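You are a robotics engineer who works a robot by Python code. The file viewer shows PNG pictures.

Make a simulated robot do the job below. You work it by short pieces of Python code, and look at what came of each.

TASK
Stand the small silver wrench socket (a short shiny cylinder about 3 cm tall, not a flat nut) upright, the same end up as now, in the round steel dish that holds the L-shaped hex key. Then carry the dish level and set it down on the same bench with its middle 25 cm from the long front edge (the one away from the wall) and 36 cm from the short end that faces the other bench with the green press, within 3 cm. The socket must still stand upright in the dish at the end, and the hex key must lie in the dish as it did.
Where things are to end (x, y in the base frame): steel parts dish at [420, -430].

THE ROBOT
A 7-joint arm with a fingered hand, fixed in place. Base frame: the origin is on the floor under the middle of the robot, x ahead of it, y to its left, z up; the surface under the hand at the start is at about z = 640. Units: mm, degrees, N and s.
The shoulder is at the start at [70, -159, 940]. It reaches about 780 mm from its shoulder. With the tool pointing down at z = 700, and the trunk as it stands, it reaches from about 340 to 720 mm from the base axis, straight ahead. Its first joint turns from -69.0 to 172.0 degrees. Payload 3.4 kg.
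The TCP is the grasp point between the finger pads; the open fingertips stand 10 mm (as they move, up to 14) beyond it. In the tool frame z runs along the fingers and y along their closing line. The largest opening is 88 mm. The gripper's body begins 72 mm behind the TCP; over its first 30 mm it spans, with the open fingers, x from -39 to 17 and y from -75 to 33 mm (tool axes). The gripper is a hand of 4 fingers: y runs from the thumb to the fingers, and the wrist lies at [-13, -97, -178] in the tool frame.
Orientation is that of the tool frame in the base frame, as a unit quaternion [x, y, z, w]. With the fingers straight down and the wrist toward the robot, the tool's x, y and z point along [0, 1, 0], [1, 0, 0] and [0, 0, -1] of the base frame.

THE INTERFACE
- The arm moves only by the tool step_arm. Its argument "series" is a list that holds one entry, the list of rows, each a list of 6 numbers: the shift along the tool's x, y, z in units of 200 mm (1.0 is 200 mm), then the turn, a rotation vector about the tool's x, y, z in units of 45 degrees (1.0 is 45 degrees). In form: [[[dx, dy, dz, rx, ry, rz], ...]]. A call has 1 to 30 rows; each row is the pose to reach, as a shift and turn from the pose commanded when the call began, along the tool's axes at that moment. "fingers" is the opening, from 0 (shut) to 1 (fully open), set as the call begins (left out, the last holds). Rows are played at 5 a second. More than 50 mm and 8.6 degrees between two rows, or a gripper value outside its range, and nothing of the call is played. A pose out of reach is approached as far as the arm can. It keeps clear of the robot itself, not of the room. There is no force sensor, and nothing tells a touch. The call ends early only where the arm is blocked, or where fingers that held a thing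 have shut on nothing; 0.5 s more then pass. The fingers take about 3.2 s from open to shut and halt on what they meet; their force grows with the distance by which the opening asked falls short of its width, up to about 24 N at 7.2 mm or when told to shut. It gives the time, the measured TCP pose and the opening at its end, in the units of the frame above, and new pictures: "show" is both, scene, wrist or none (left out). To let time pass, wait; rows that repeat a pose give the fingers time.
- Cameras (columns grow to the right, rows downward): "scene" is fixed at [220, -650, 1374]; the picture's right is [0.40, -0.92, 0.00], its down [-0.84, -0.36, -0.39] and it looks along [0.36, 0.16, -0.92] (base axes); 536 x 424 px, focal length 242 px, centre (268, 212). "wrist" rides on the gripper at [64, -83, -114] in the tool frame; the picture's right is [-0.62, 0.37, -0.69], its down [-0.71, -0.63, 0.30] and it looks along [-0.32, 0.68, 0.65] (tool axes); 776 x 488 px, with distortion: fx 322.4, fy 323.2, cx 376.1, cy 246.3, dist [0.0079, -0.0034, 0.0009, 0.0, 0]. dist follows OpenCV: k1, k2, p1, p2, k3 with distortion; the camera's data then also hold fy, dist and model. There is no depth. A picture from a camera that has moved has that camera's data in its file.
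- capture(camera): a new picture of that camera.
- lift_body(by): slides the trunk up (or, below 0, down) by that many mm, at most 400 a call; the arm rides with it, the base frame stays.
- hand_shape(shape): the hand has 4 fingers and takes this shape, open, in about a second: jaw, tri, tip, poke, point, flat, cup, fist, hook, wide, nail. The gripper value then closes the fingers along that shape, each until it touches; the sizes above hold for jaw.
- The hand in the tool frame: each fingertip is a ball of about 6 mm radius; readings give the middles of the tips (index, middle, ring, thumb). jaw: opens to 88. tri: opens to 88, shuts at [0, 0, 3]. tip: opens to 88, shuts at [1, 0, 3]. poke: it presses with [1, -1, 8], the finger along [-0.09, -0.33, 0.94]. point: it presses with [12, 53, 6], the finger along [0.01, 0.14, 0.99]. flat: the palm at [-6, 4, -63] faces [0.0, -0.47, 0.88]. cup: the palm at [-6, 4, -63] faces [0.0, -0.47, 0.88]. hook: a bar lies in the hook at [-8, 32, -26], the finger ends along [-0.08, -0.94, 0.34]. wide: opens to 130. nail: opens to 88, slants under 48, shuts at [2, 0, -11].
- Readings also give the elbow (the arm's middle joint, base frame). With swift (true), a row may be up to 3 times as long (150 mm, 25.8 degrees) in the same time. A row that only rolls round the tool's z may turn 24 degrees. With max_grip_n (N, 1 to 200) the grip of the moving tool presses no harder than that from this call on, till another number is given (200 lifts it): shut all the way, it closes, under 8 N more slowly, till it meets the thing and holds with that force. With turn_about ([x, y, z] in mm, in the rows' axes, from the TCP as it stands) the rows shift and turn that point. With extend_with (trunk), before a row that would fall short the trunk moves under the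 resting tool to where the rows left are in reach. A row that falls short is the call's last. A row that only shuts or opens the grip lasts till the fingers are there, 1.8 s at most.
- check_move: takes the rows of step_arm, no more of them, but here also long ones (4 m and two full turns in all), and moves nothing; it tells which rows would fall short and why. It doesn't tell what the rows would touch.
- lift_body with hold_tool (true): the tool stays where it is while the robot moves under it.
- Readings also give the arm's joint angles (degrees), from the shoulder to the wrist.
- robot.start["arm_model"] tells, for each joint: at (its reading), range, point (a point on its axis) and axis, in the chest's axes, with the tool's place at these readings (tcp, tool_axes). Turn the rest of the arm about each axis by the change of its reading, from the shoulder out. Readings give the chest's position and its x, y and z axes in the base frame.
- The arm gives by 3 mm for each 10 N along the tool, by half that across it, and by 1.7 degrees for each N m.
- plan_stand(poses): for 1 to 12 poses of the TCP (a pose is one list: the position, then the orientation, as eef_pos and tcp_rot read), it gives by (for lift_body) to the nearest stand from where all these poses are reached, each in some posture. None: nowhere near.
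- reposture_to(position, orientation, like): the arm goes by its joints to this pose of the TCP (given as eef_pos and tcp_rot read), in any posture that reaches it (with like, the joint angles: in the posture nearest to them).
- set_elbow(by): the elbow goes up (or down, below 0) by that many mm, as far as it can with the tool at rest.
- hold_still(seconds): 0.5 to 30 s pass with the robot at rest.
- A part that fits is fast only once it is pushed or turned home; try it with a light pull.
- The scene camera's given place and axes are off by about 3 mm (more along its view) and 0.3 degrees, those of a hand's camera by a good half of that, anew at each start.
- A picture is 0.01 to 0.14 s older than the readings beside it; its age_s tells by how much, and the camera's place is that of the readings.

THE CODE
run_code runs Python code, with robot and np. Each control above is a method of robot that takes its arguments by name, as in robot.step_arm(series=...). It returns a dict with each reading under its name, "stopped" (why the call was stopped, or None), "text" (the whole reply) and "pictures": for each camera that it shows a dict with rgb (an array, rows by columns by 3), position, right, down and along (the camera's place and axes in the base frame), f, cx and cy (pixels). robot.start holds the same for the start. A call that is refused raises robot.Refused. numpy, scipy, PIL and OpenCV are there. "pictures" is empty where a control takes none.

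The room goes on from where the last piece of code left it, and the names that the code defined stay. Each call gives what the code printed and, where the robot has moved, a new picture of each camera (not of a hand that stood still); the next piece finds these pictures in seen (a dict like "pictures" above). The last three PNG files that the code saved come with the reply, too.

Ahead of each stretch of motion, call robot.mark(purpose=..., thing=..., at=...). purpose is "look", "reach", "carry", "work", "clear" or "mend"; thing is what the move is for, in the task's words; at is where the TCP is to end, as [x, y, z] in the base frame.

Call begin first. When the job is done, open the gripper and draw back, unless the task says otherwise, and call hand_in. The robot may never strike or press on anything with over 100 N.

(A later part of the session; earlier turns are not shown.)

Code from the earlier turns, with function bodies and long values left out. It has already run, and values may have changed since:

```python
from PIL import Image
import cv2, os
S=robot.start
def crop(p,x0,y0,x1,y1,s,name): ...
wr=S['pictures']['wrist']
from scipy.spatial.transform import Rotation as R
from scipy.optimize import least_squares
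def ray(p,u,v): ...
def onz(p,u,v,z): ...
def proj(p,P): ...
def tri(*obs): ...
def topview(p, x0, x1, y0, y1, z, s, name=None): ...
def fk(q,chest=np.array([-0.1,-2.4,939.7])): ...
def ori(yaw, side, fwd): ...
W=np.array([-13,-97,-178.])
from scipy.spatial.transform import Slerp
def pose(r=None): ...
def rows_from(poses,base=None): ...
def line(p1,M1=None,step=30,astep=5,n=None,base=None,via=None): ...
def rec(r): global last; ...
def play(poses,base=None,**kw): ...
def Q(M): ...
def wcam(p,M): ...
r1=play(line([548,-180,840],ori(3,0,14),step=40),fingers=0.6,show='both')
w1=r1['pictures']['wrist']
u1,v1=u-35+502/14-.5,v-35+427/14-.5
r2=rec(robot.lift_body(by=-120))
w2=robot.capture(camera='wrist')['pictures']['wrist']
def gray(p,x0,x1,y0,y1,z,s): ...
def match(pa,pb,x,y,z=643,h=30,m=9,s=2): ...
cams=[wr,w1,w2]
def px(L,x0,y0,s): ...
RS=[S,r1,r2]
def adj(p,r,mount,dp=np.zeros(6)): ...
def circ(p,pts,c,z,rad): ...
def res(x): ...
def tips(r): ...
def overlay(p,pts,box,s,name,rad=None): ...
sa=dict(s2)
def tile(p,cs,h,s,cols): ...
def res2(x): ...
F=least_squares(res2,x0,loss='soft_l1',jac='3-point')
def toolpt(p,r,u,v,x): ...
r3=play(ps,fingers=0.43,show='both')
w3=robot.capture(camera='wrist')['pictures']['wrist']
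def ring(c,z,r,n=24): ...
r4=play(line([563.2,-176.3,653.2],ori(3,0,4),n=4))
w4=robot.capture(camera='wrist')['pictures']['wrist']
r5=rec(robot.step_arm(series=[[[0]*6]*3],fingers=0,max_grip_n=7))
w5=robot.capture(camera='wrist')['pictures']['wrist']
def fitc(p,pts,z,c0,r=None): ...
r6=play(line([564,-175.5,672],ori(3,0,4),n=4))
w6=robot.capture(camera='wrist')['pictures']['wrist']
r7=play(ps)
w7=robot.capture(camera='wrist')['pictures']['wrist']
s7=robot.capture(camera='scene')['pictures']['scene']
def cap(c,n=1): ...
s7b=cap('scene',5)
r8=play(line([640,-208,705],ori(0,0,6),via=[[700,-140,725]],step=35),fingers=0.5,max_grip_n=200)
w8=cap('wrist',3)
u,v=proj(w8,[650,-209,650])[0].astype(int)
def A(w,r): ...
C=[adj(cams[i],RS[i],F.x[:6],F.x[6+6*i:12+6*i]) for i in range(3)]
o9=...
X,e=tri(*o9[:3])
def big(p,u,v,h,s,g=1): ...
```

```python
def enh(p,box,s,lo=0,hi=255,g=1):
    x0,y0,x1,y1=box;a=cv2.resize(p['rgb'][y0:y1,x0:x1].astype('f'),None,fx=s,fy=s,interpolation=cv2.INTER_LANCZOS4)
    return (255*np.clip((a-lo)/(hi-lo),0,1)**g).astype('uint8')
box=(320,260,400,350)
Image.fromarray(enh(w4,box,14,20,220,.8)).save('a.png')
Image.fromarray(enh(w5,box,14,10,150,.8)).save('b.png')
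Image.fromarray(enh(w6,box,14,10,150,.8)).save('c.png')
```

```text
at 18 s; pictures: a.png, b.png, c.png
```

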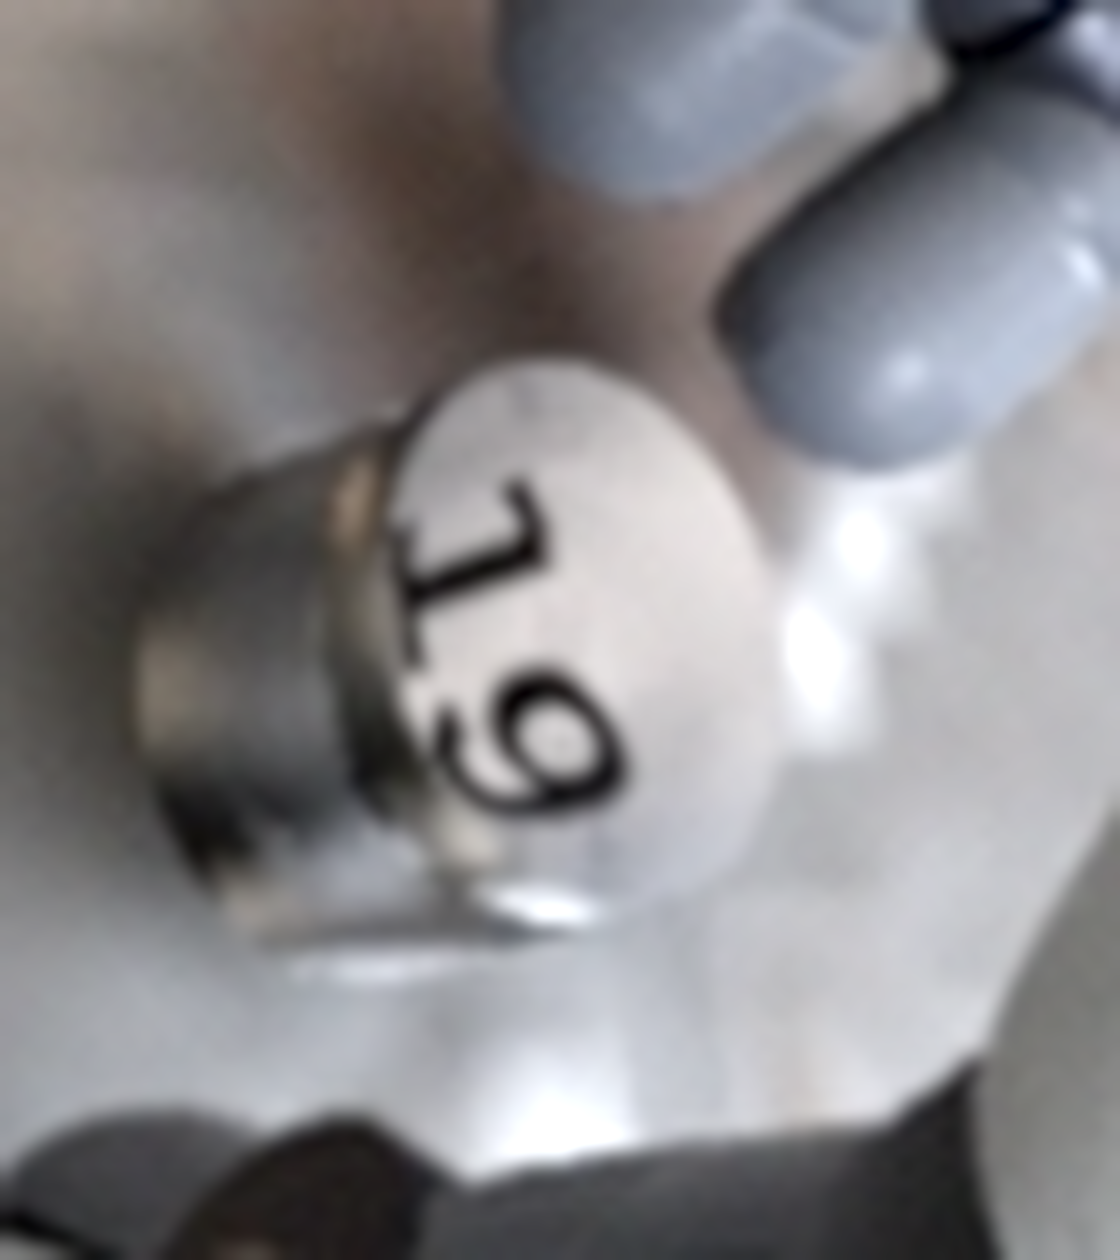

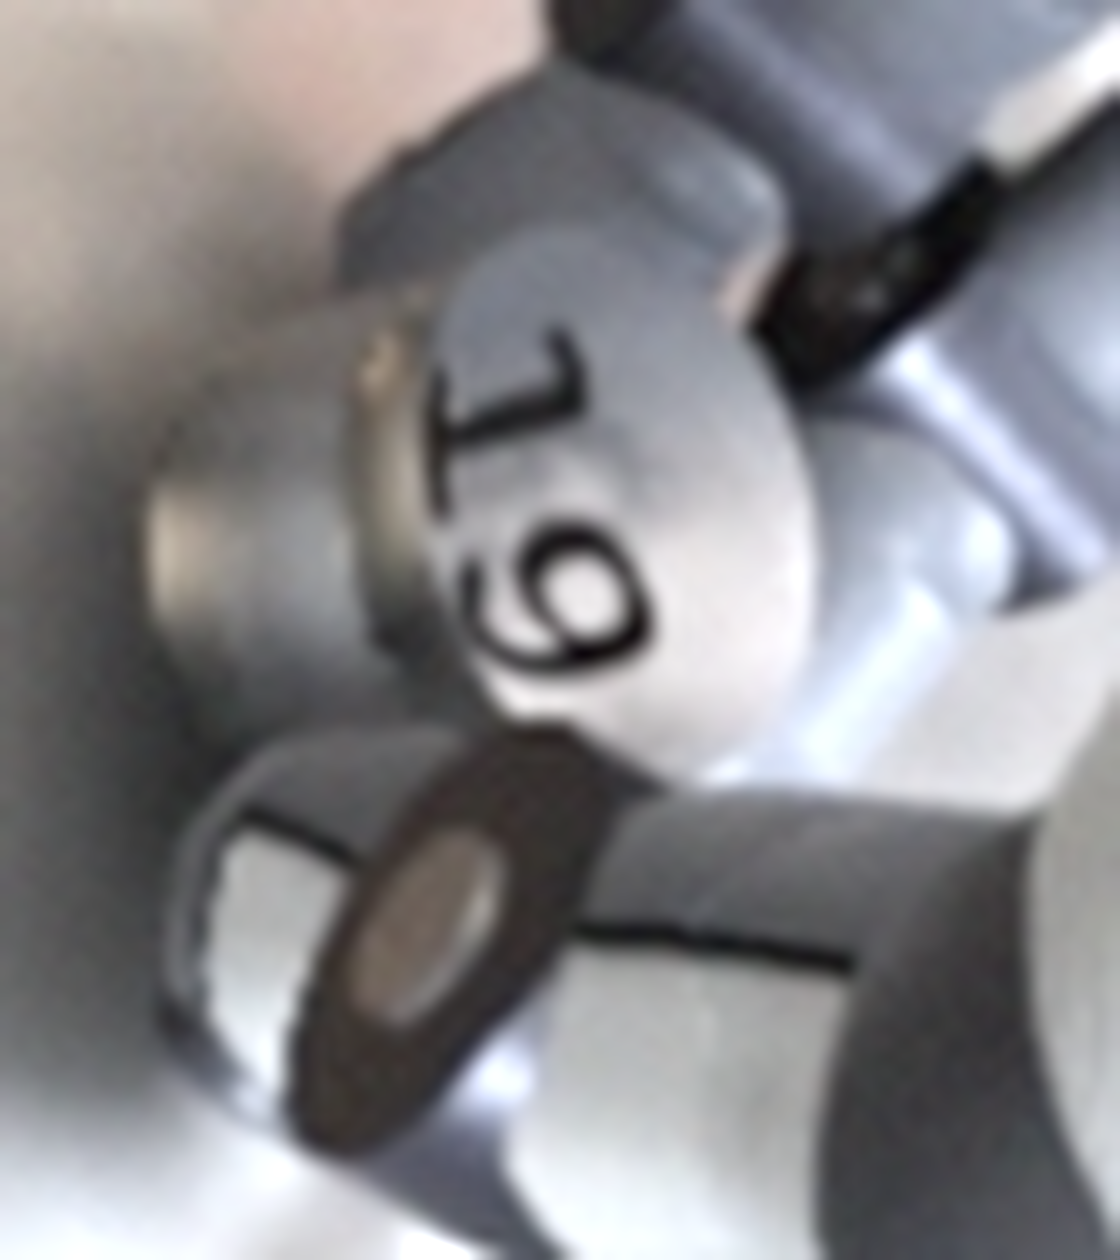

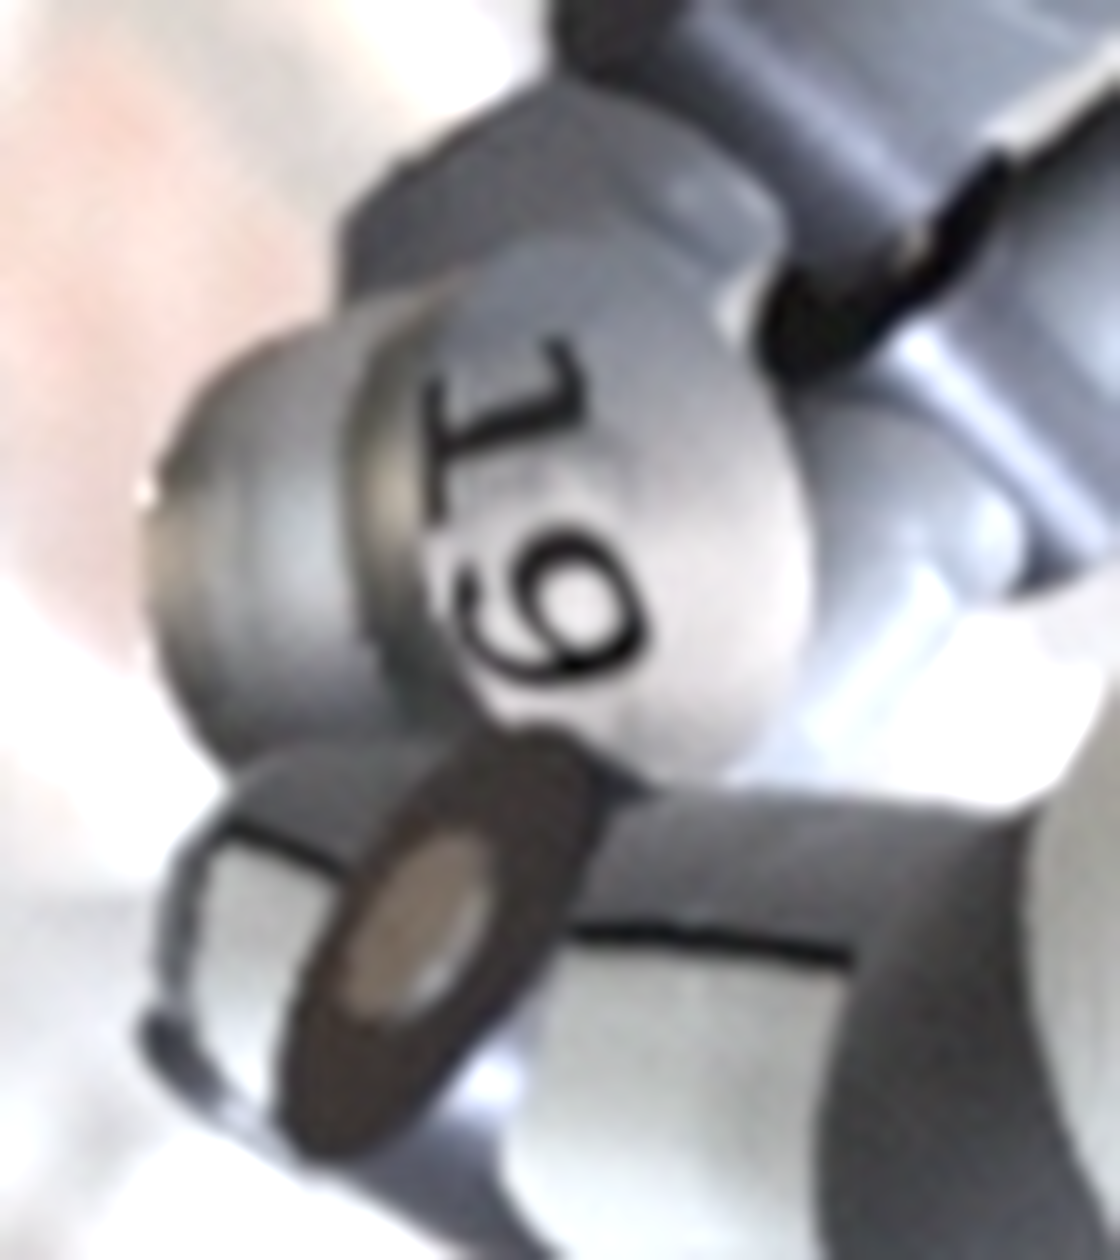

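```python
b14=lambda L:px(L,320,260,14)
D4=dict(top=b14([(388,520),(410,440),(470,378),(550,356),(630,383),(700,455),(755,550),(783,670),(775,780),(735,865),(670,912),(600,922),(398,660)]),
 band=b14([(330,520),(325,620),(352,770)]),bot=b14([(135,700),(148,790),(195,885),(250,945),(150,600)]),
 pts=b14([(510,487),(541,548),(395,528),(418,662),(558,735),(445,718)]))
D5=dict(top=b14([(440,315),(490,255),(570,228),(640,245),(720,315),(780,410),(815,530),(810,640),(780,720),(720,770),(428,540),(480,680)]),
 band=b14([(358,370),(350,480),(372,630)]),bot=b14([(145,550),(158,640),(165,450)]),
 pts=b14([(545,330),(578,402),(435,378),(444,513),(580,597),(468,575)]))
D6=dict(top=b14([(500,260),(580,238),(715,315),(775,410),(812,540),(808,640),(775,725),(720,778),(420,550),(470,690)]),
 band=b14([(358,380),(342,480),(368,640)]),bot=b14([(140,570),(158,660),(195,740),(228,780),(160,460),(200,392),(250,348)]),
 pts=b14([(540,343),(577,412),(428,383),(437,518),(577,606),(463,580)]))
def frame(ax):
    ax=ax/np.linalg.norm(ax);e1=np.cross([0,1,0.],ax);e1/=np.linalg.norm(e1);return e1,np.cross(ax,e1),ax
def circ3(p,pts,c,ax,rad):
    e1,e2,_=frame(ax);t=np.linspace(0,2*np.pi,361);q=proj(p,c+rad*(np.outer(np.cos(t),e1)+np.outer(np.sin(t),e2)));o=[]
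    for u in pts:
        i=np.argmin(((.5*(q[:-1]+q[1:])-u)**2).sum(1));d=q[i+1]-q[i];d/=np.linalg.norm(d);o.append((u-q[i])[0]*d[1]-(u-q[i])[1]*d[0])
    return np.array(o)
def sres(p,D,b,ax,spin,sh):
    rt,ht,hb,rb=sh[:4];e1,e2,ax=frame(ax)
    o=[circ3(p,D['top'],b+ht*ax,ax,rt),circ3(p,D['band'],b+hb*ax,ax,rt),circ3(p,D['bot'],b,ax,rb)]
    if 'pts' in D:
        an=sh[4:10]+spin;P=b+9.2*(np.outer(np.cos(an),e1)+np.outer(np.sin(an),e2))+np.outer(sh[10:16],ax);o.append((proj(p,P)-D['pts']).ravel())
    return np.concatenate(o)/.35
def rr(x):
    sh=x[:16]
    return np.r_[sres(w4,D4,np.r_[x[16:18],642],np.array([0,0,1.]),0,sh),sres(w5,D5,x[18:21],np.r_[x[21:23],1],x[23],sh),sres(w6,D6,x[24:27],np.r_[x[27:29],1],x[29],sh)]
xi=np.r_[9.5,13.3,9.7,9.1,np.radians([115,130,115,145,165,155]),19,20,13,13,18,13,563.5,-177.3,567,-175,643,0,0,0,567,-175,662,0,0,0]
G=least_squares(rr,xi,diff_step=None,jac='3-point');sd=np.sqrt(np.diag(np.linalg.pinv(G.jac.T@G.jac)))
print(np.sqrt(np.mean(G.fun**2)),G.x[:4],G.x[10:18]);print(G.x[18:24],sd[18:24]);print(G.x[24:],sd[24:])
for r,b,a in((r5,G.x[18:21],G.x[21:23]),(r6,G.x[24:27],G.x[27:29])):
    P,M=pose(r);print(M.T@(b-P),M.T@np.r_[a,1])
Image.fromarray(enh(w8,(275,300,335,360),20,10,230,.7)).save('a.png')
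```

```text
0.595417615149192 [ 9.36 13.32 10.19  8.97] [  18.89   20.65   13.74   14.33   18.85   14.73  563.49 -177.35]
[ 564.39 -173.12  646.38   -0.01   -0.04   -0.05] [0.6  0.35 0.61 0.01 0.01 0.02]
[ 565.37 -170.92  664.89   -0.03   -0.04   -0.08] [0.55 0.4  0.58 0.01 0.01 0.02]
[2.67 1.04 5.82] [-0.03  0.05 -1.  ]
[4.58 1.89 6.34] [-0.04  0.04 -1.  ]
at 18 s; pictures: a.png
```

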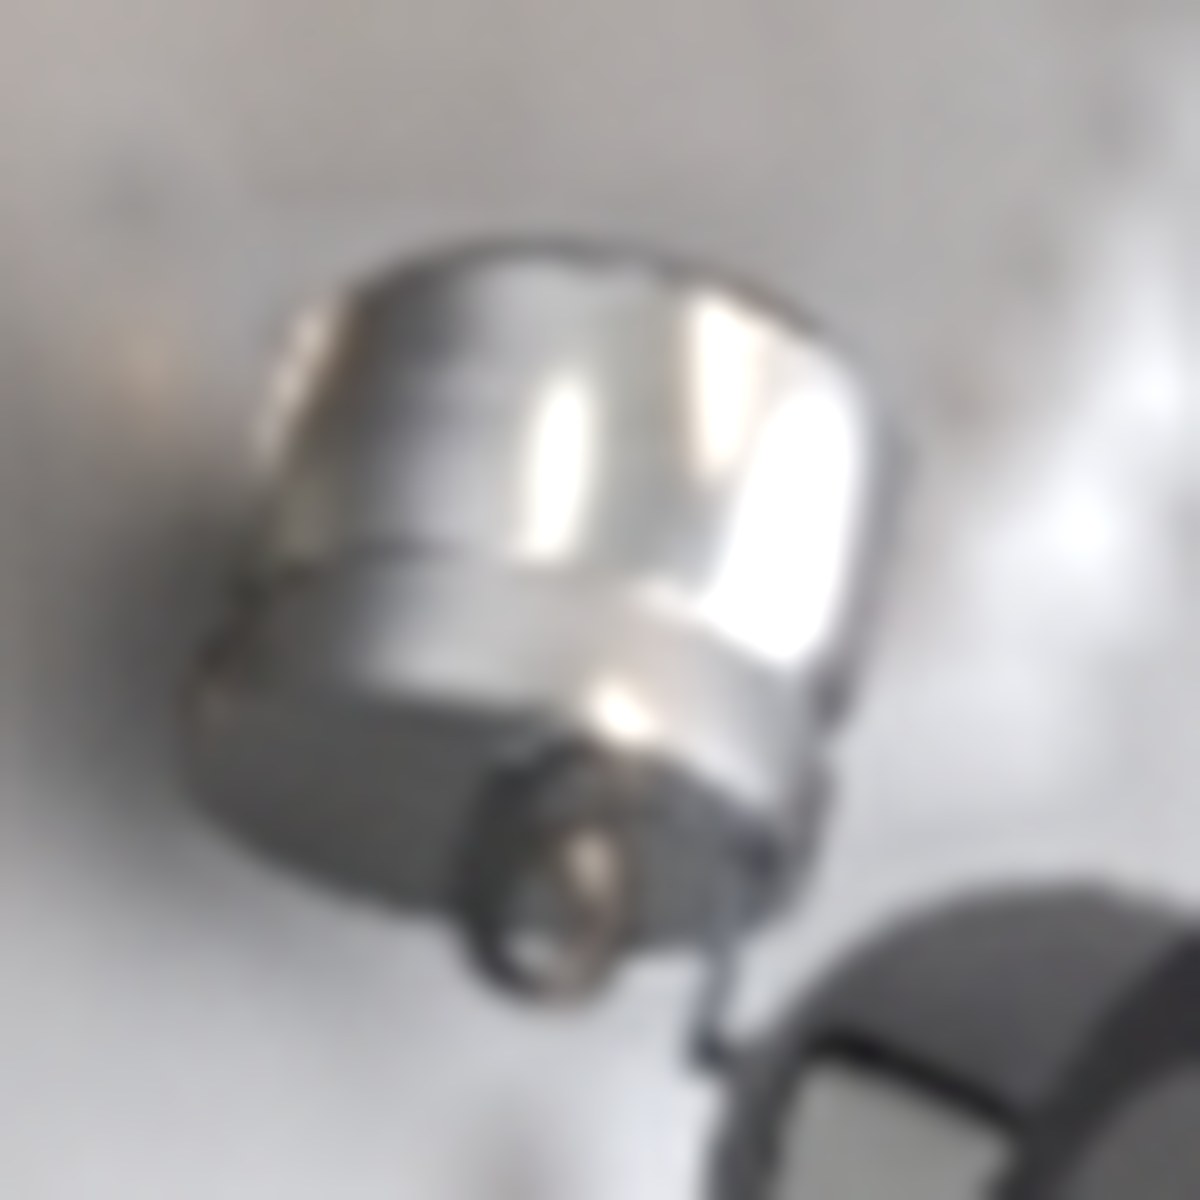

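```python
for r,w in((S,wr),(r1,w1),(r2,w2),(r3,w3),(r4,w4),(r5,w5),(r6,w6),(r7,w7),(r8,w8)):
    P,M=pose(r);print(M.T@(w['position']-P),100*M.T@w['along'],100*M.T@w['right'])
c=robot.capture(camera='wrist');print(c['text'])
b20=lambda L:px(L,275,300,20)
D8=dict(top=b20([(185,740),(195,790),(270,855),(380,905),(450,922),(660,955),(760,925),(795,880),(740,820),(670,768),(480,718),(380,698),(300,690)]),
 band=b20([(290,570),(380,545),(480,553),(600,580),(700,620),(790,675)]),bot=b20([(350,288),(420,252),(530,236),(640,245),(740,278),(830,335),(890,410)]))
W8=A(w8,r8)
def lying(w,D,x0,z=None):
    def f(x):
        ax=np.array([np.cos(x[3]),np.sin(x[3]),x[4]]);b=x[:3]
        o=sres(w,D,b,ax,0,G.x[:16])
        return o if z is None else np.r_[o,(b[2]+12*x[4]-z)/.1]
    g=least_squares(f,x0,jac='3-point');sd=np.sqrt(np.diag(np.linalg.pinv(g.jac.T@g.jac)))
    print(g.x[:3],np.degrees(g.x[3:]),sd[:3],np.degrees(sd[3:]),np.sqrt(np.mean(g.fun**2)));return g.x
for w in(w8,W8):
    for z in(None,651.3): L8=lying(w,D8,[654,-212,651,np.radians(200),0],z)
```

```text
[  65.    -83.08 -114.64] [-32.39  68.17  65.6 ] [-62.06  37.03 -69.13]
[  64.49  -83.97 -113.68] [-32.27  68.47  65.35] [-62.09  36.8  -69.22]
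[  64.25  -82.33 -113.96] [-32.53  68.36  65.34] [-61.95  36.81 -69.34]
[  65.91  -83.67 -114.36] [-32.59  68.14  65.54] [-62.16  36.78 -69.15]
[  63.    -83.39 -115.14] [-32.42  68.39  65.35] [-61.9   36.89 -69.33]
[  63.    -83.39 -115.14] [-32.41  68.41  65.34] [-61.92  36.87 -69.33]
[  65.14  -82.48 -114.91] [-32.57  68.33  65.34] [-62.03  36.71 -69.31]
[  65.89  -81.22 -115.57] [-32.33  68.57  65.22] [-62.03  36.7  -69.31]
[  65.25  -82.78 -112.93] [-32.6   68.25  65.42] [-62.16  36.67 -69.22]
taken
[ 652.66 -211.91  653.62] [194.72  -2.33] [0.53 0.39 0.91] [0.51 0.48] 2.252502066218775
[ 653.77 -212.64  651.71] [194.88  -1.85] [0.09 0.15 0.14] [0.53 0.45] 2.243593561131861
[ 651.53 -212.35  653.7 ] [194.52  -1.51] [0.52 0.4  0.91] [0.51 0.48] 2.252556082923578
[ 652.76 -213.2   651.52] [194.72  -0.95] [0.09 0.15 0.14] [0.53 0.45] 2.2523725562164554
at 18 s; pictures: none, as the robot has not moved
```

```python
az=194.7;a=np.array([np.cos(np.radians(az)),np.sin(np.radians(az)),0]);gp=np.array([653.3,-212.9,651.3])+15.5*a
PIN=np.array([1,0,3.])
MB=ori(az-270,47,0);print(MB.T,gp)
MF=ori(52,-43,0);print(MF.T, MF@MB.T@a, np.degrees(R.from_matrix(MF@MB.T).as_rotvec()))
Mmid=ori(5,0,30)
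def slerp(Ma,Mb,t): return Slerp([0,1],R.from_matrix([Ma,Mb]))(t).as_matrix()
def bez(Ma,Mm,Mb,t): return slerp(slerp(Ma,Mm,t),slerp(Mm,Mb,t),t)
for t in np.linspace(0,1,9):
    M=slerp(MB,MF,t);print(round(t,2),'z',M[:,2],'axis',M@MB.T@a,'wrist',M@W,'cam',M@[64,-83,-114])
ps=[(gp-MB@PIN+[0,0,30],MB),(gp-MB@PIN,MB),(gp-MB@PIN+[0,0,25],MB)]+[(gp+[0,0,30],slerp(MB,MF,t)) for t in np.linspace(.1,1,10)]+[(gp+[20,20,55],MF),([770,-80,705],MF),([772,-80,662],MF)]
print(robot.check_move(series=[rows_from(ps)])['text'])
print(np.linalg.norm(np.array([772,-80,662])+MF@W-[70,-159,820]))
```

```text
[[ 0.66  0.17  0.73]
 [ 0.25 -0.97  0.  ]
 [ 0.71  0.19 -0.68]] [ 638.31 -216.83  651.3 ]
[[-0.58  0.45 -0.68]
 [ 0.62  0.79  0.  ]
 [ 0.54 -0.42 -0.73]] [ 0. -0.  1.] [-104.61   21.57   95.71]
0.0 z [ 0.71  0.19 -0.68] axis [-0.97 -0.25  0.  ] wrist [-159.11   58.54  111.89] cam [-59.49  70.2  124.55]
0.12 z [ 0.64  0.16 -0.75] axis [-0.89 -0.44  0.12] wrist [-165.3    49.59  107.14] cam [-70.11  83.54 109.94]
0.25 z [ 0.57  0.11 -0.81] axis [-0.78 -0.56  0.28] wrist [-169.56   38.74  104.92] cam [-83.63  90.77  93.53]
0.38 z [ 0.52  0.03 -0.86] axis [-0.63 -0.63  0.45] wrist [-171.5    27.04  105.45] cam [-98.74  91.18  76.93]
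0.5 z [ 0.48 -0.06 -0.88] axis [-0.48 -0.62  0.62] wrist [-170.91   15.63  108.66] cam [-113.97   84.74   61.73]
0.62 z [ 0.46 -0.17 -0.87] axis [-0.32 -0.55  0.77] wrist [-167.86    5.62  114.25] cam [-127.84   72.08   49.43]
0.75 z [ 0.47 -0.26 -0.84] axis [-0.18 -0.41  0.89] wrist [-162.64   -2.03  121.68] cam [-139.     54.42   41.2 ]
0.88 z [ 0.49 -0.35 -0.8 ] axis [-0.07 -0.22  0.97] wrist [-155.76   -6.57  130.22] cam [-146.38   33.47   37.86]
1.0 z [ 0.54 -0.42 -0.73] axis [0. 0. 1.] wrist [-147.89   -7.55  139.05] cam [-149.25   11.28   39.73]
every row is in reach
fingertips at the last pose, as now bent (base frame): [[786.0, -54.0, 654.0], [795.0, -60.0, 664.0], [755.0, -73.0, 709.0], [755.0, -102.0, 659.0]]
559.0205253839091
at 18 s; pictures: scene, wrist
```

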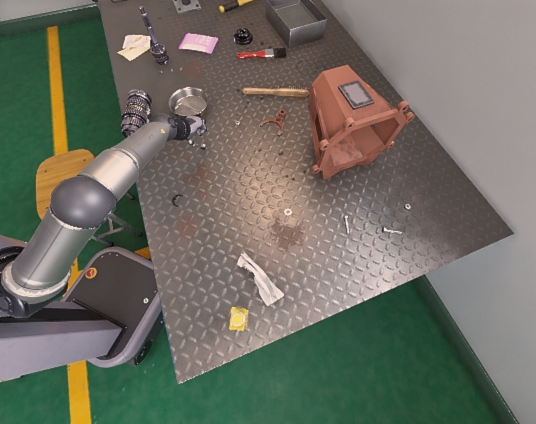

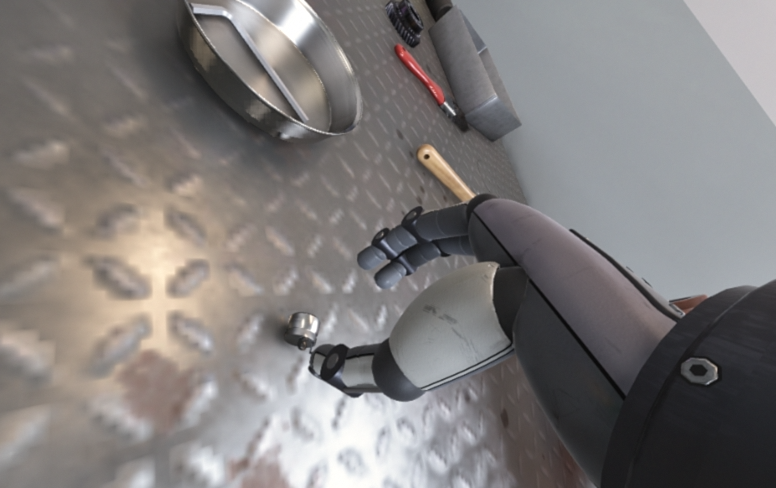

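```python
robot.mark(purpose="mend",thing="small silver wrench socket",at=list(map(float,gp-MB@PIN)))
rec(robot.hand_shape(shape='tip'))
r9=play(line(gp-MB@PIN+[-4,-1,24],MB,astep=7.5),fingers=0.42)
w9=cap('wrist',3);s9=cap('scene',2)
print(tips(r9))
u,v=proj(w9,gp)[0].astype(int);print(u,v)
Image.fromarray(enh(w9,(u-40,v-50,u+40,v+30),15,10,230,.7)).save('a.png')
crop(s9,160,110,230,180,14,'b.png')
overlay(w9,tips(r9),(280,180,520,420),5,'c.png',6)
```

```text
time: 18.5
eef_pos: [641.3, -209.5, 707.4]
tcp_rot: [0.705, 0.707, 0.037, 0.039]
gripper_width: 84.6
shape: tip
fingertips: [[2.0, 47.1, 2.5], [-7.9, -2.8, -36.9], [-21.1, -6.2, -46.1], [0.2, -48.8, 1.5]]
joint angles: [136.8, 28.6, 21.2, 84.4, -69.7, -24.7, 40.4]
elbow: [260.7, -281.7, 986.0]
trunk travel left (down, up): [-442.0, 398.0]
chest position: [-0.2, -1.0, 820.4]
chest axes: [[1.0, 0.0, -0.0008], [0.0, 1.0, 0.0012], [0.0008, -0.0012, 1.0]]
time: 23.7
eef_pos: [630.8, -216.4, 674.7]
tcp_rot: [0.91, 0.115, 0.395, -0.05]
gripper_width: 35.8
shape: tip
fingertips: [[0.9, 23.5, 3.7], [-6.9, -3.0, -39.7], [-21.1, -6.0, -47.8], [0.8, -25.2, 3.2]]
joint angles: [138.1, -2.8, -1.7, 102.5, 59.1, 28.8, 26.4]
elbow: [277.9, -146.2, 1008.9]
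joints allow a turn about the tool's z of: [280.0, -260.0]
trunk travel left (down, up): [-442.0, 398.0]
chest position: [-0.2, -0.6, 820.3]
chest axes: [[1.0, 0.0, -0.0008], [0.0, 1.0, 0.0008], [0.0008, -0.0008, 1.0]]
[[ 639.86 -238.34  672.83]
 [ 597.4  -221.89  696.77]
 [ 581.53 -222.87  691.93]
 [ 627.32 -191.27  673.1 ]]
350 324
at 24 s; pictures: scene, wrist, a.png, b.png, c.png
```

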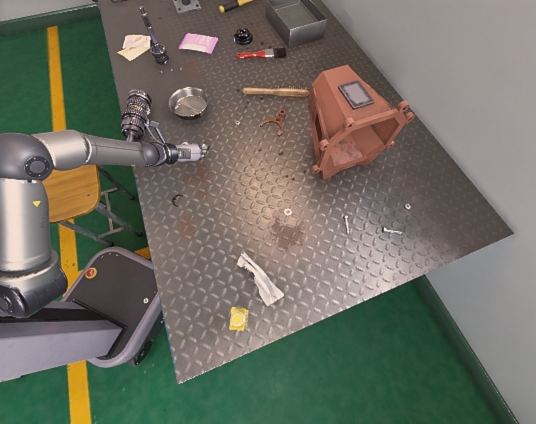

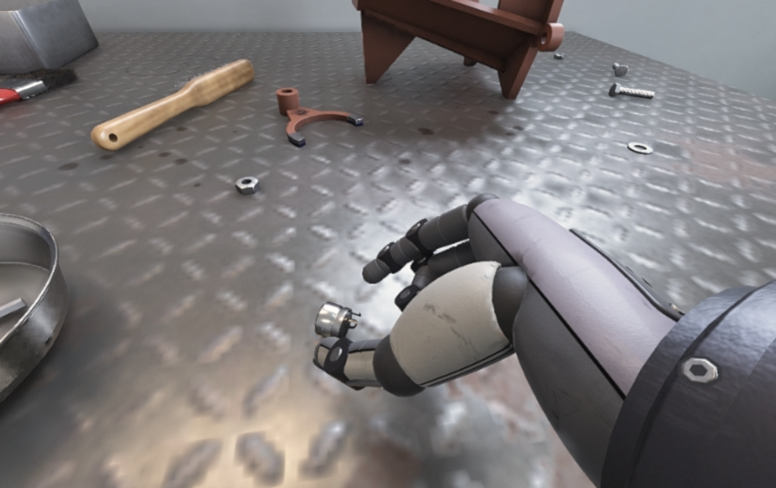

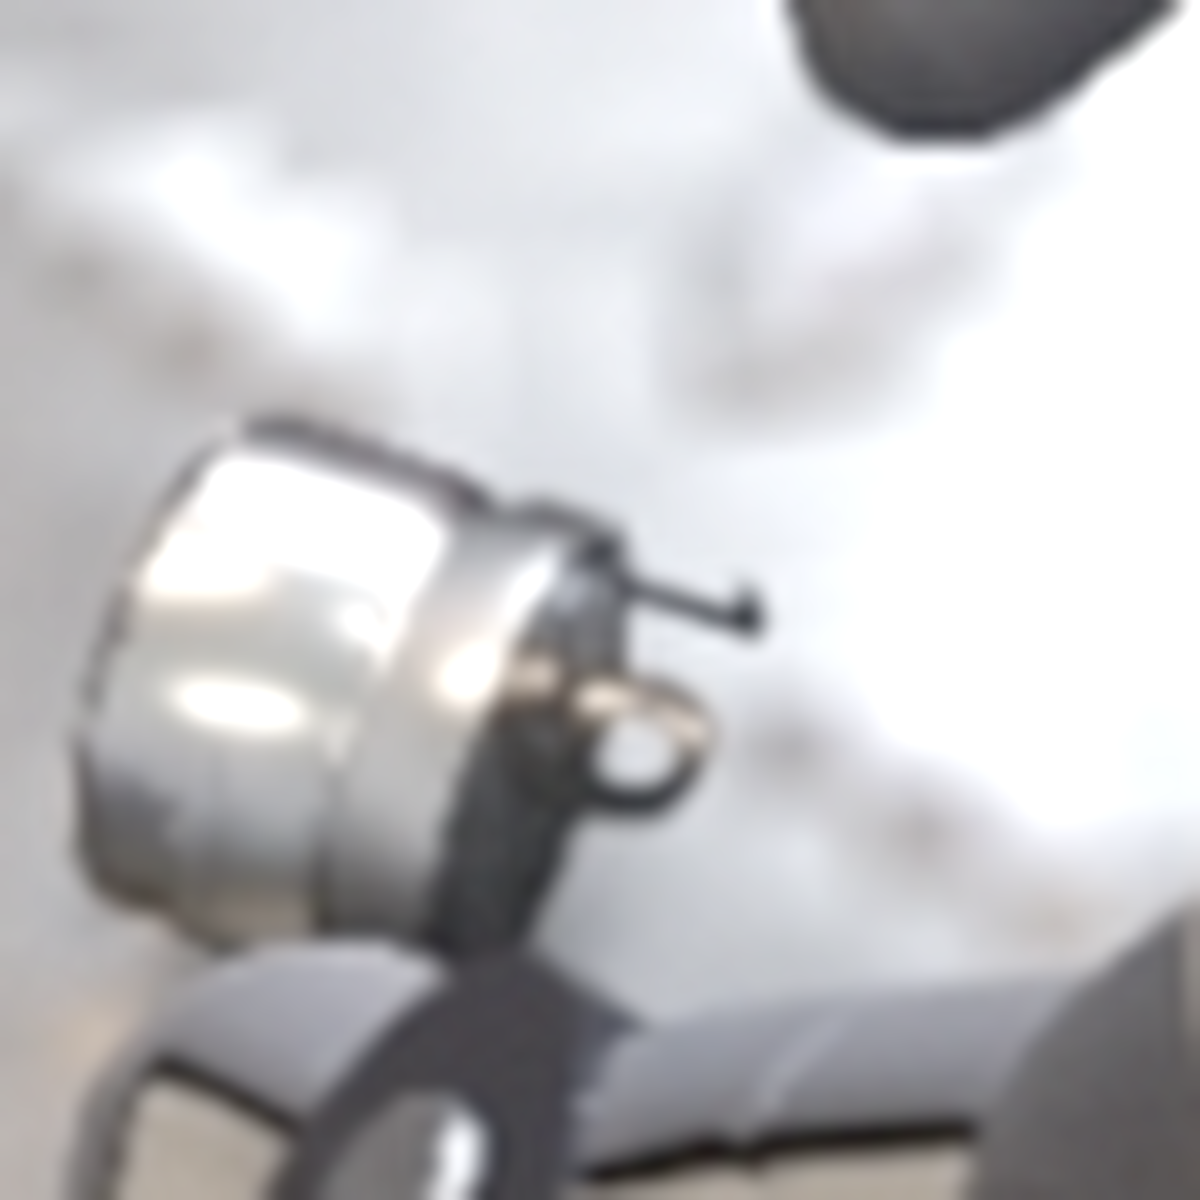

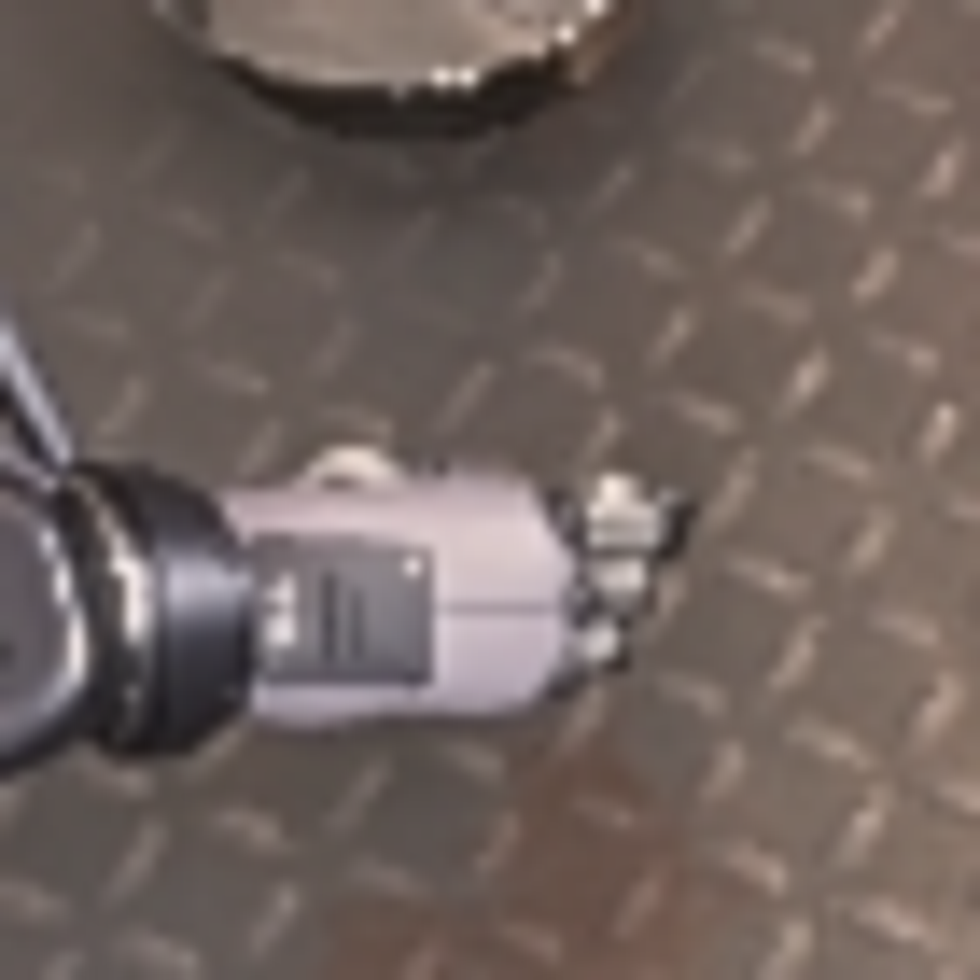

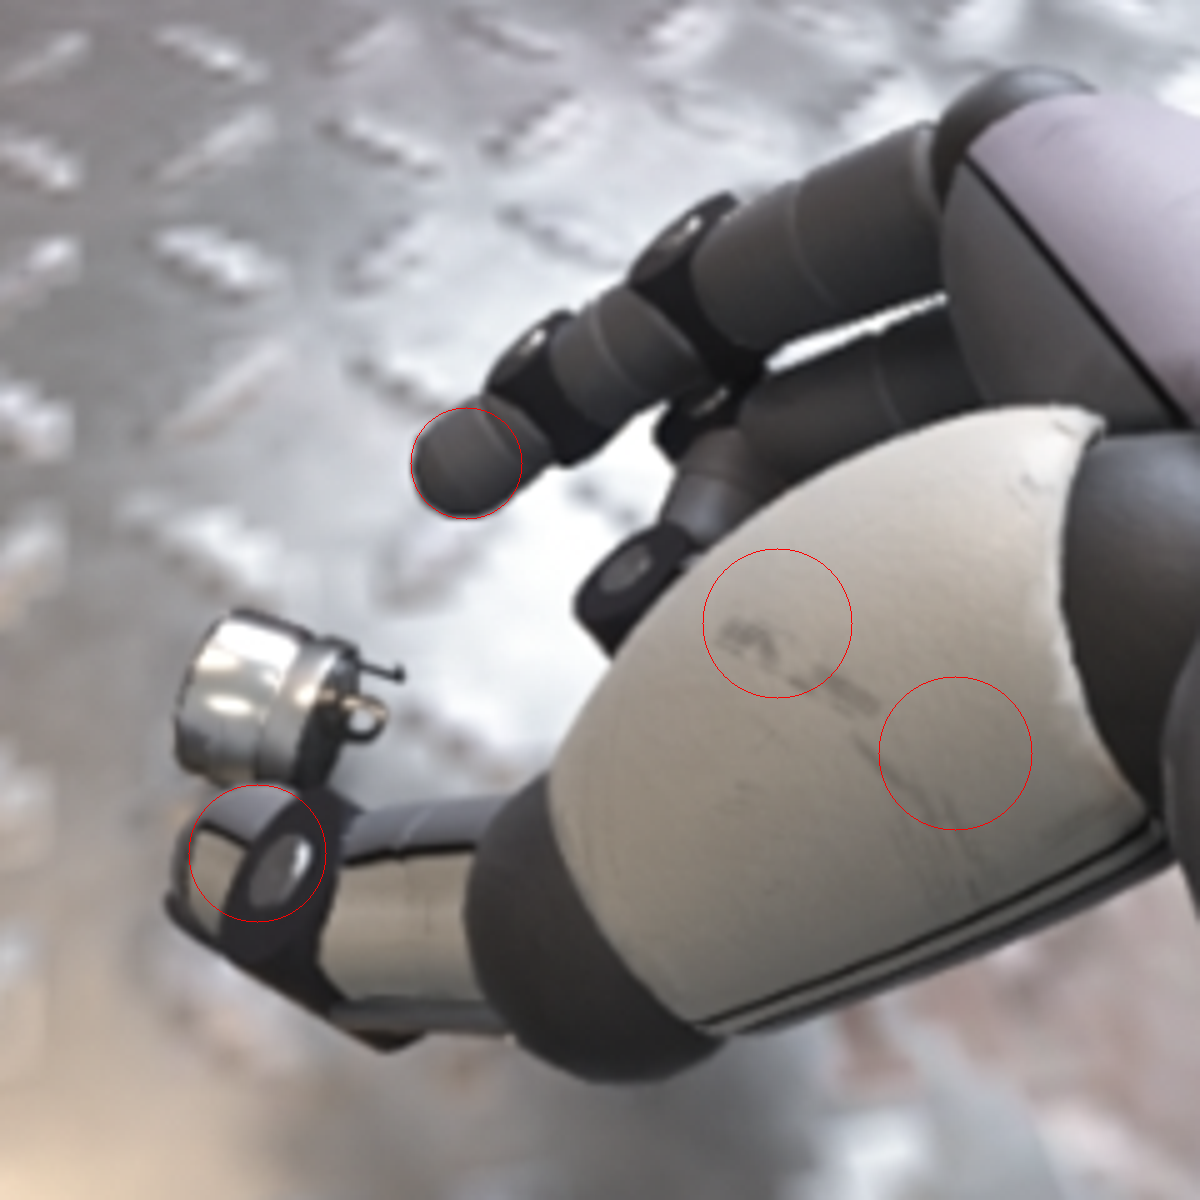

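```python
PR=[(S,wr),(r1,w1),(r2,w2),(r3,w3),(r4,w4),(r6,w6),(r7,w7),(r8,w8),(r9,w9)]
CT={k:np.mean([pose(r)[1].T@(w[k]-(pose(r)[0] if k=='position' else 0)) for r,w in PR],0) for k in('position','right','down','along')}
print(CT)
def TC(w):
    d=dict(w);d.update(CT);return d
def BC(w,r):
    P,M=pose(r);d=dict(w)
    for k in CT:d[k]=M@CT[k]+(P if k=='position' else 0)
    return d
print(BC(w9,r9)['position']-w9['position'],'cmd',gp-MB@PIN+[-4,-1,24])
b15=lambda L:px(L,310,274,15)
D9=dict(top=b15([(600,538),(622,560),(627,630),(575,840),(545,915),(432,920),(450,830),(485,730),(540,610)]),band=b15([(322,880),(335,790),(385,665),(440,555)]),bot=b15([(225,432),(170,490),(120,600),(85,710),(75,800),(85,875)]))
for w in(w9,BC(w9,r9)):
    for z in(None,651.3): L9=lying(w,D9,[654,-212,651,np.radians(200),0],z)
for a_,b_ in((w8,w9),(BC(w8,r8),BC(w9,r9))):
    print('9',tri((a_,*b20([(550,925)])[0]),(b_,*b15([(640,752)])[0])),'1',tri((a_,*b20([(705,1050)])[0]),(b_,*b15([(748,618)])[0])))
    def f(x):
        ax=np.array([np.cos(x[3]),np.sin(x[3]),x[4]]);return np.r_[sres(a_,D8,x[:3],ax,0,G.x[:16]),sres(b_,D9,x[:3],ax,0,G.x[:16])]
    g=least_squares(f,L9,jac='3-point');print(g.x[:3],np.degrees(g.x[3:]),np.sqrt(np.mean(g.fun**2)))
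Image.fromarray(np.hstack([topview(p,560,860,-330,-130,642,3) for p in (w8,w9)])).save('c.png')
```

```text
{'position': array([  64.91,  -83.04, -114.38]), 'right': array([-0.62,  0.37, -0.69]), 'down': array([-0.71, -0.63,  0.3 ]), 'along': array([-0.32,  0.68,  0.65])}
[ 0.04 -1.45 -0.16] cmd [ 631.53 -218.56  676.61]
[ 652.85 -209.92  652.15] [197.67   0.4 ] [0.48 0.51 0.9 ] [0.62 0.54] 2.1585004545170587
[ 653.33 -210.41  651.23] [197.38   0.39] [0.11 0.19 0.15] [0.6  0.55] 2.115701634422059
[ 652.75 -211.57  652.01] [197.57   0.41] [0.48 0.51 0.9 ] [0.62 0.54] 2.1582522125158055
[ 653.16 -211.99  651.23] [197.33   0.4 ] [0.11 0.19 0.15] [0.6  0.55] 2.1122746796278786
9 (array([ 635.57, -215.55,  657.53]), [0.9, 0.9]) 1 (array([ 636.08, -221.99,  657.25]), [0.7, 0.7])
[ 654.52 -212.67  650.29] [195.19  -1.38] 2.7124776109975204
9 (array([ 632.45, -213.63,  664.06]), [0.6, 0.6]) 1 (array([ 632.86, -219.73,  663.94]), [0.5, 0.5])
[ 652.22 -211.47  654.71] [197.02  -1.15] 2.469824022984536
at 24 s; pictures: c.png
```

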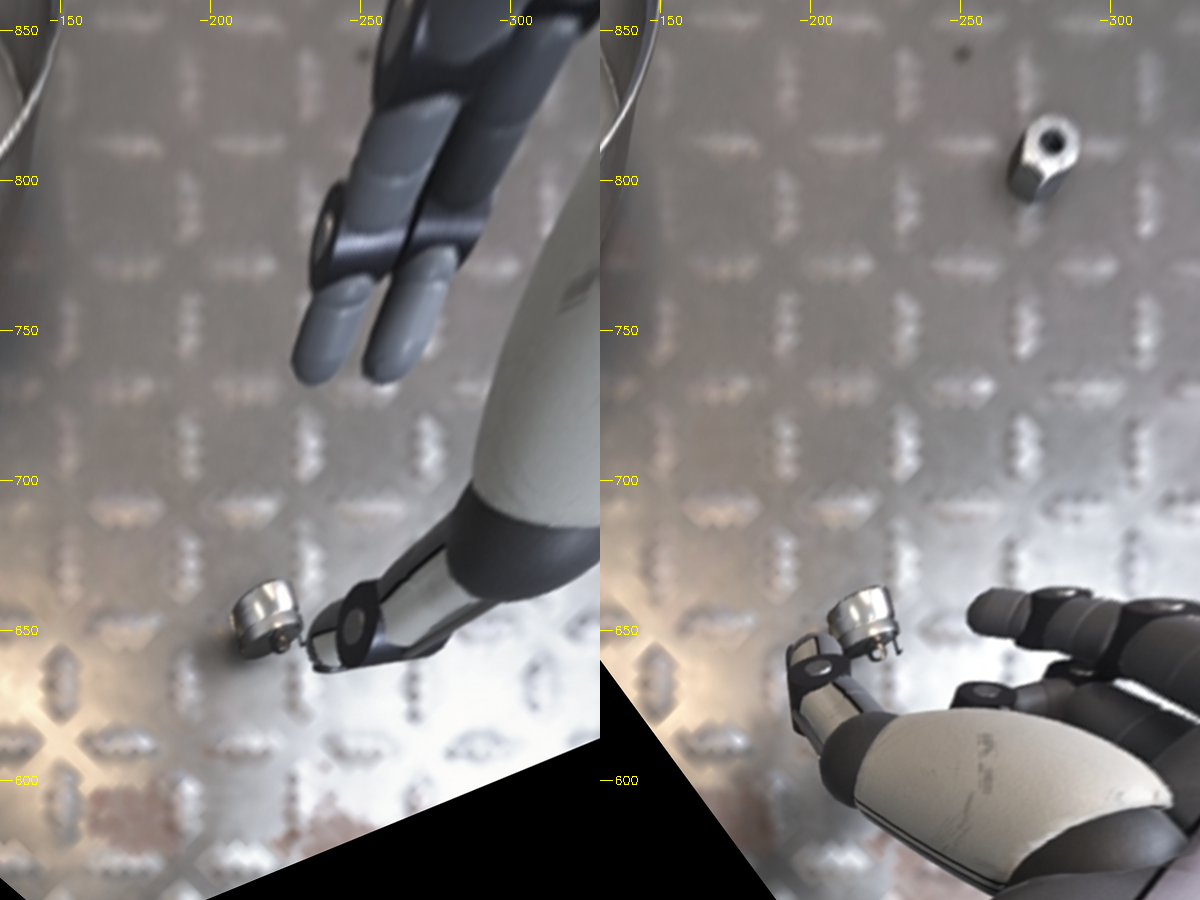

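```python
az=196.5;a=np.array([np.cos(np.radians(az)),np.sin(np.radians(az)),0]);b0=np.array([653.1,-211.5,651.3]);gp=b0+15*a
MB=ori(az-270,47,0);PIN=np.array([0.8,-0.5,3.2])
base=(np.array([630.5,-216.7,674.5]),pose()[1])
r10=play(line(gp-MB@PIN,MB,n=5,base=base),base=base)
print('aim',gp-MB@PIN)
w10=cap('wrist',3)
print(tips(r10))
Image.fromarray(enh(w10,(305,255,395,345),14,10,230,.7)).save('a.png')
```

```text
time: 25.1
eef_pos: [636.3, -215.6, 653.5]
tcp_rot: [0.908, 0.132, 0.393, -0.059]
gripper_width: 35.8
shape: tip
fingertips: [[0.9, 23.5, 3.7], [-6.9, -3.0, -39.7], [-21.1, -6.0, -47.8], [0.8, -25.2, 3.2]]
joint angles: [134.4, 0.0, -0.7, 100.9, 52.3, 30.2, 29.7]
elbow: [288.5, -160.1, 996.8]
joints allow a turn about the tool's z of: [10.0, -260.0]
trunk travel left (down, up): [-442.0, 398.0]
chest position: [-0.3, -0.7, 820.3]
chest axes: [[1.0, 0.0, -0.0008], [0.0, 1.0, 0.0009], [0.0008, -0.0009, 1.0]]
aim [ 636.09 -217.06  652.9 ]
[[ 646.2  -237.16  651.55]
 [ 603.19 -222.43  675.64]
 [ 587.36 -224.01  670.83]
 [ 631.85 -190.62  651.98]]
at 25 s; pictures: scene, wrist, a.png
```

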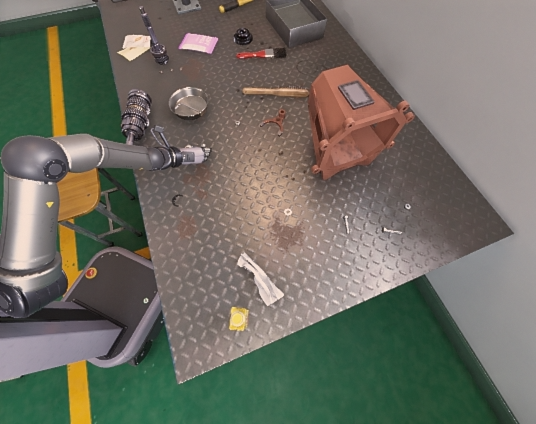

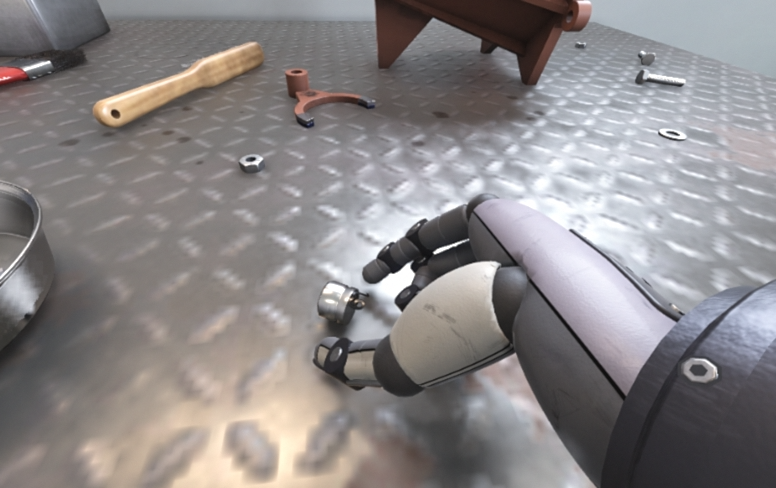

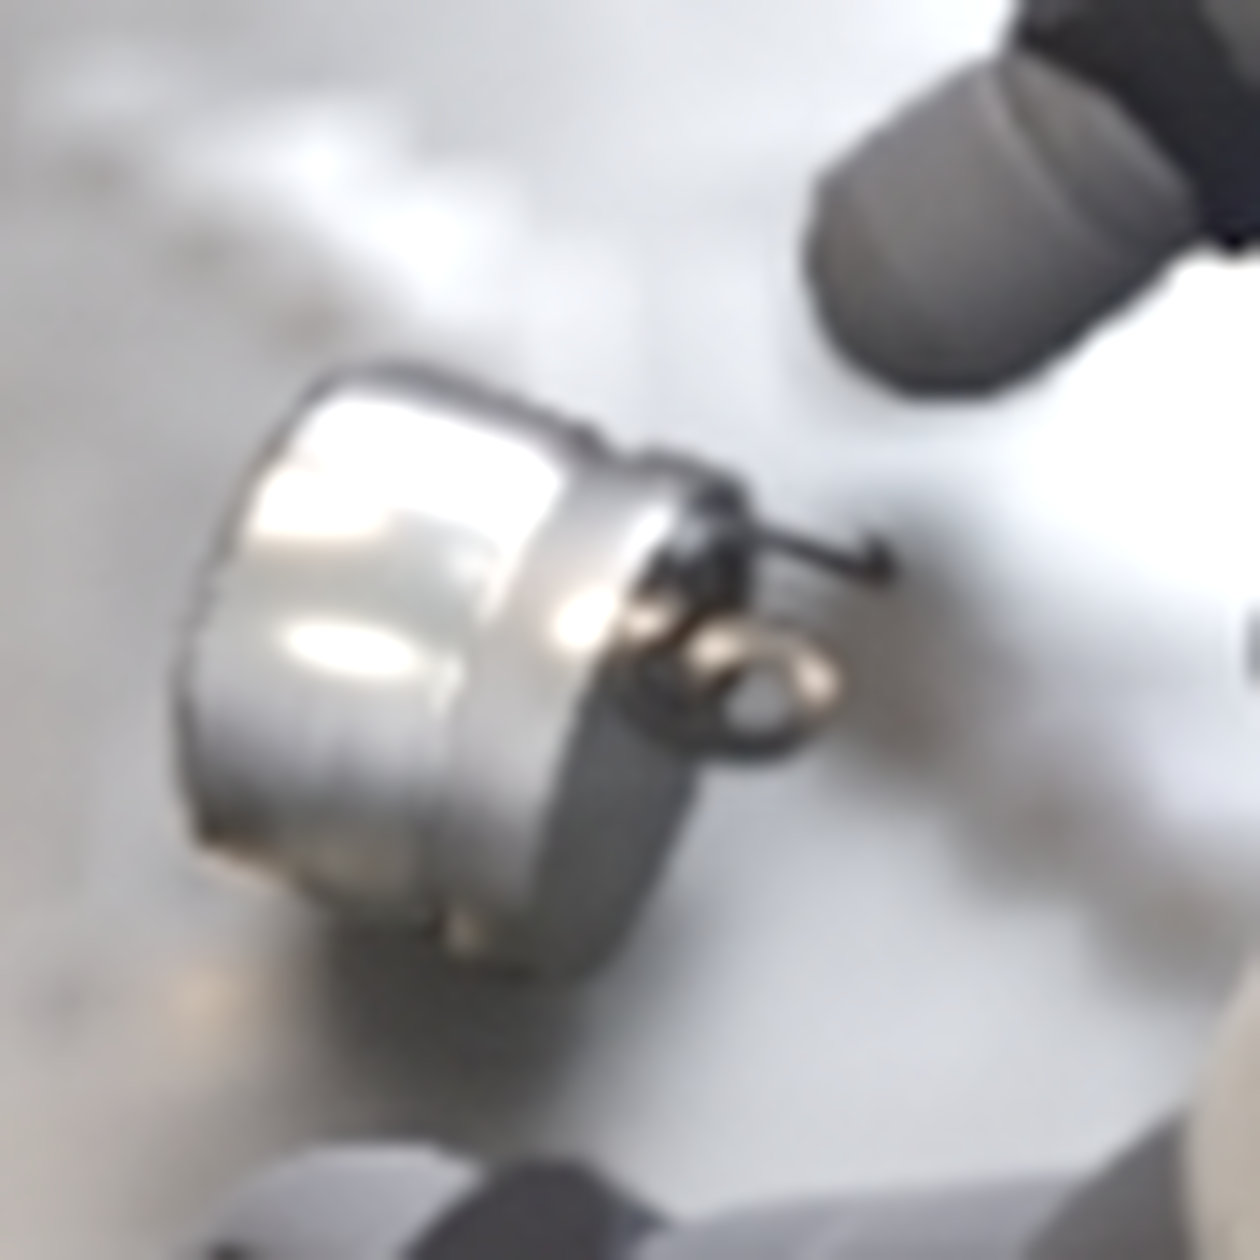

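```python
c14=lambda L:px(L,305,255,14)
D10=dict(top=c14([(725,485),(750,510),(750,600),(700,780),(660,880),(610,955),(560,980),(530,900),(555,790),(590,690),(660,555)]),band=c14([(435,880),(448,760),(500,620),(560,490)]),bot=c14([(330,375),(275,440),(215,560),(180,670),(178,760),(197,840)]))
for z in(None,651.3): L10=lying(BC(w10,r10),D10,[654,-212,651,np.radians(200),0],z)
r11=rec(robot.step_arm(series=[[[0]*6]*2],fingers=19.5/88))
w11=cap('wrist',3)
print(tips(r11))
Image.fromarray(enh(w11,(305,255,395,345),14,10,230,.7)).save('a.png')
```

```text
[ 653.52 -211.    651.29] [197.04  -0.52] [0.35 0.34 0.67] [0.48 0.47] 1.8404768811101135
[ 653.46 -210.94  651.41] [197.05  -0.54] [0.08 0.13 0.14] [0.47 0.45] 1.7986373598949867
time: 26.8
eef_pos: [634.9, -216.9, 658.2]
tcp_rot: [0.907, 0.131, 0.396, -0.058]
gripper_width: 21.2
shape: tip
fingertips: [[0.9, 14.4, 3.1], [-7.6, -2.8, -47.3], [-20.6, -5.2, -54.3], [1.8, -15.0, 2.5]]
joint angles: [134.8, 0.0, -0.7, 101.0, 52.4, 30.2, 29.7]
elbow: [290.6, -159.3, 997.4]
joints allow a turn about the tool's z of: [10.0, -260.0]
trunk travel left (down, up): [-442.0, 398.0]
chest position: [-0.7, 1.4, 818.8]
chest axes: [[1.0, 0.0, 0.0003], [0.0, 1.0, 0.0005], [-0.0003, -0.0005, 1.0]]
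[[ 641.75 -229.89  656.73]
 [ 595.89 -225.56  684.78]
 [ 581.81 -227.21  680.  ]
 [ 633.58 -201.65  657.84]]
at 27 s; pictures: scene, wrist, a.png
```

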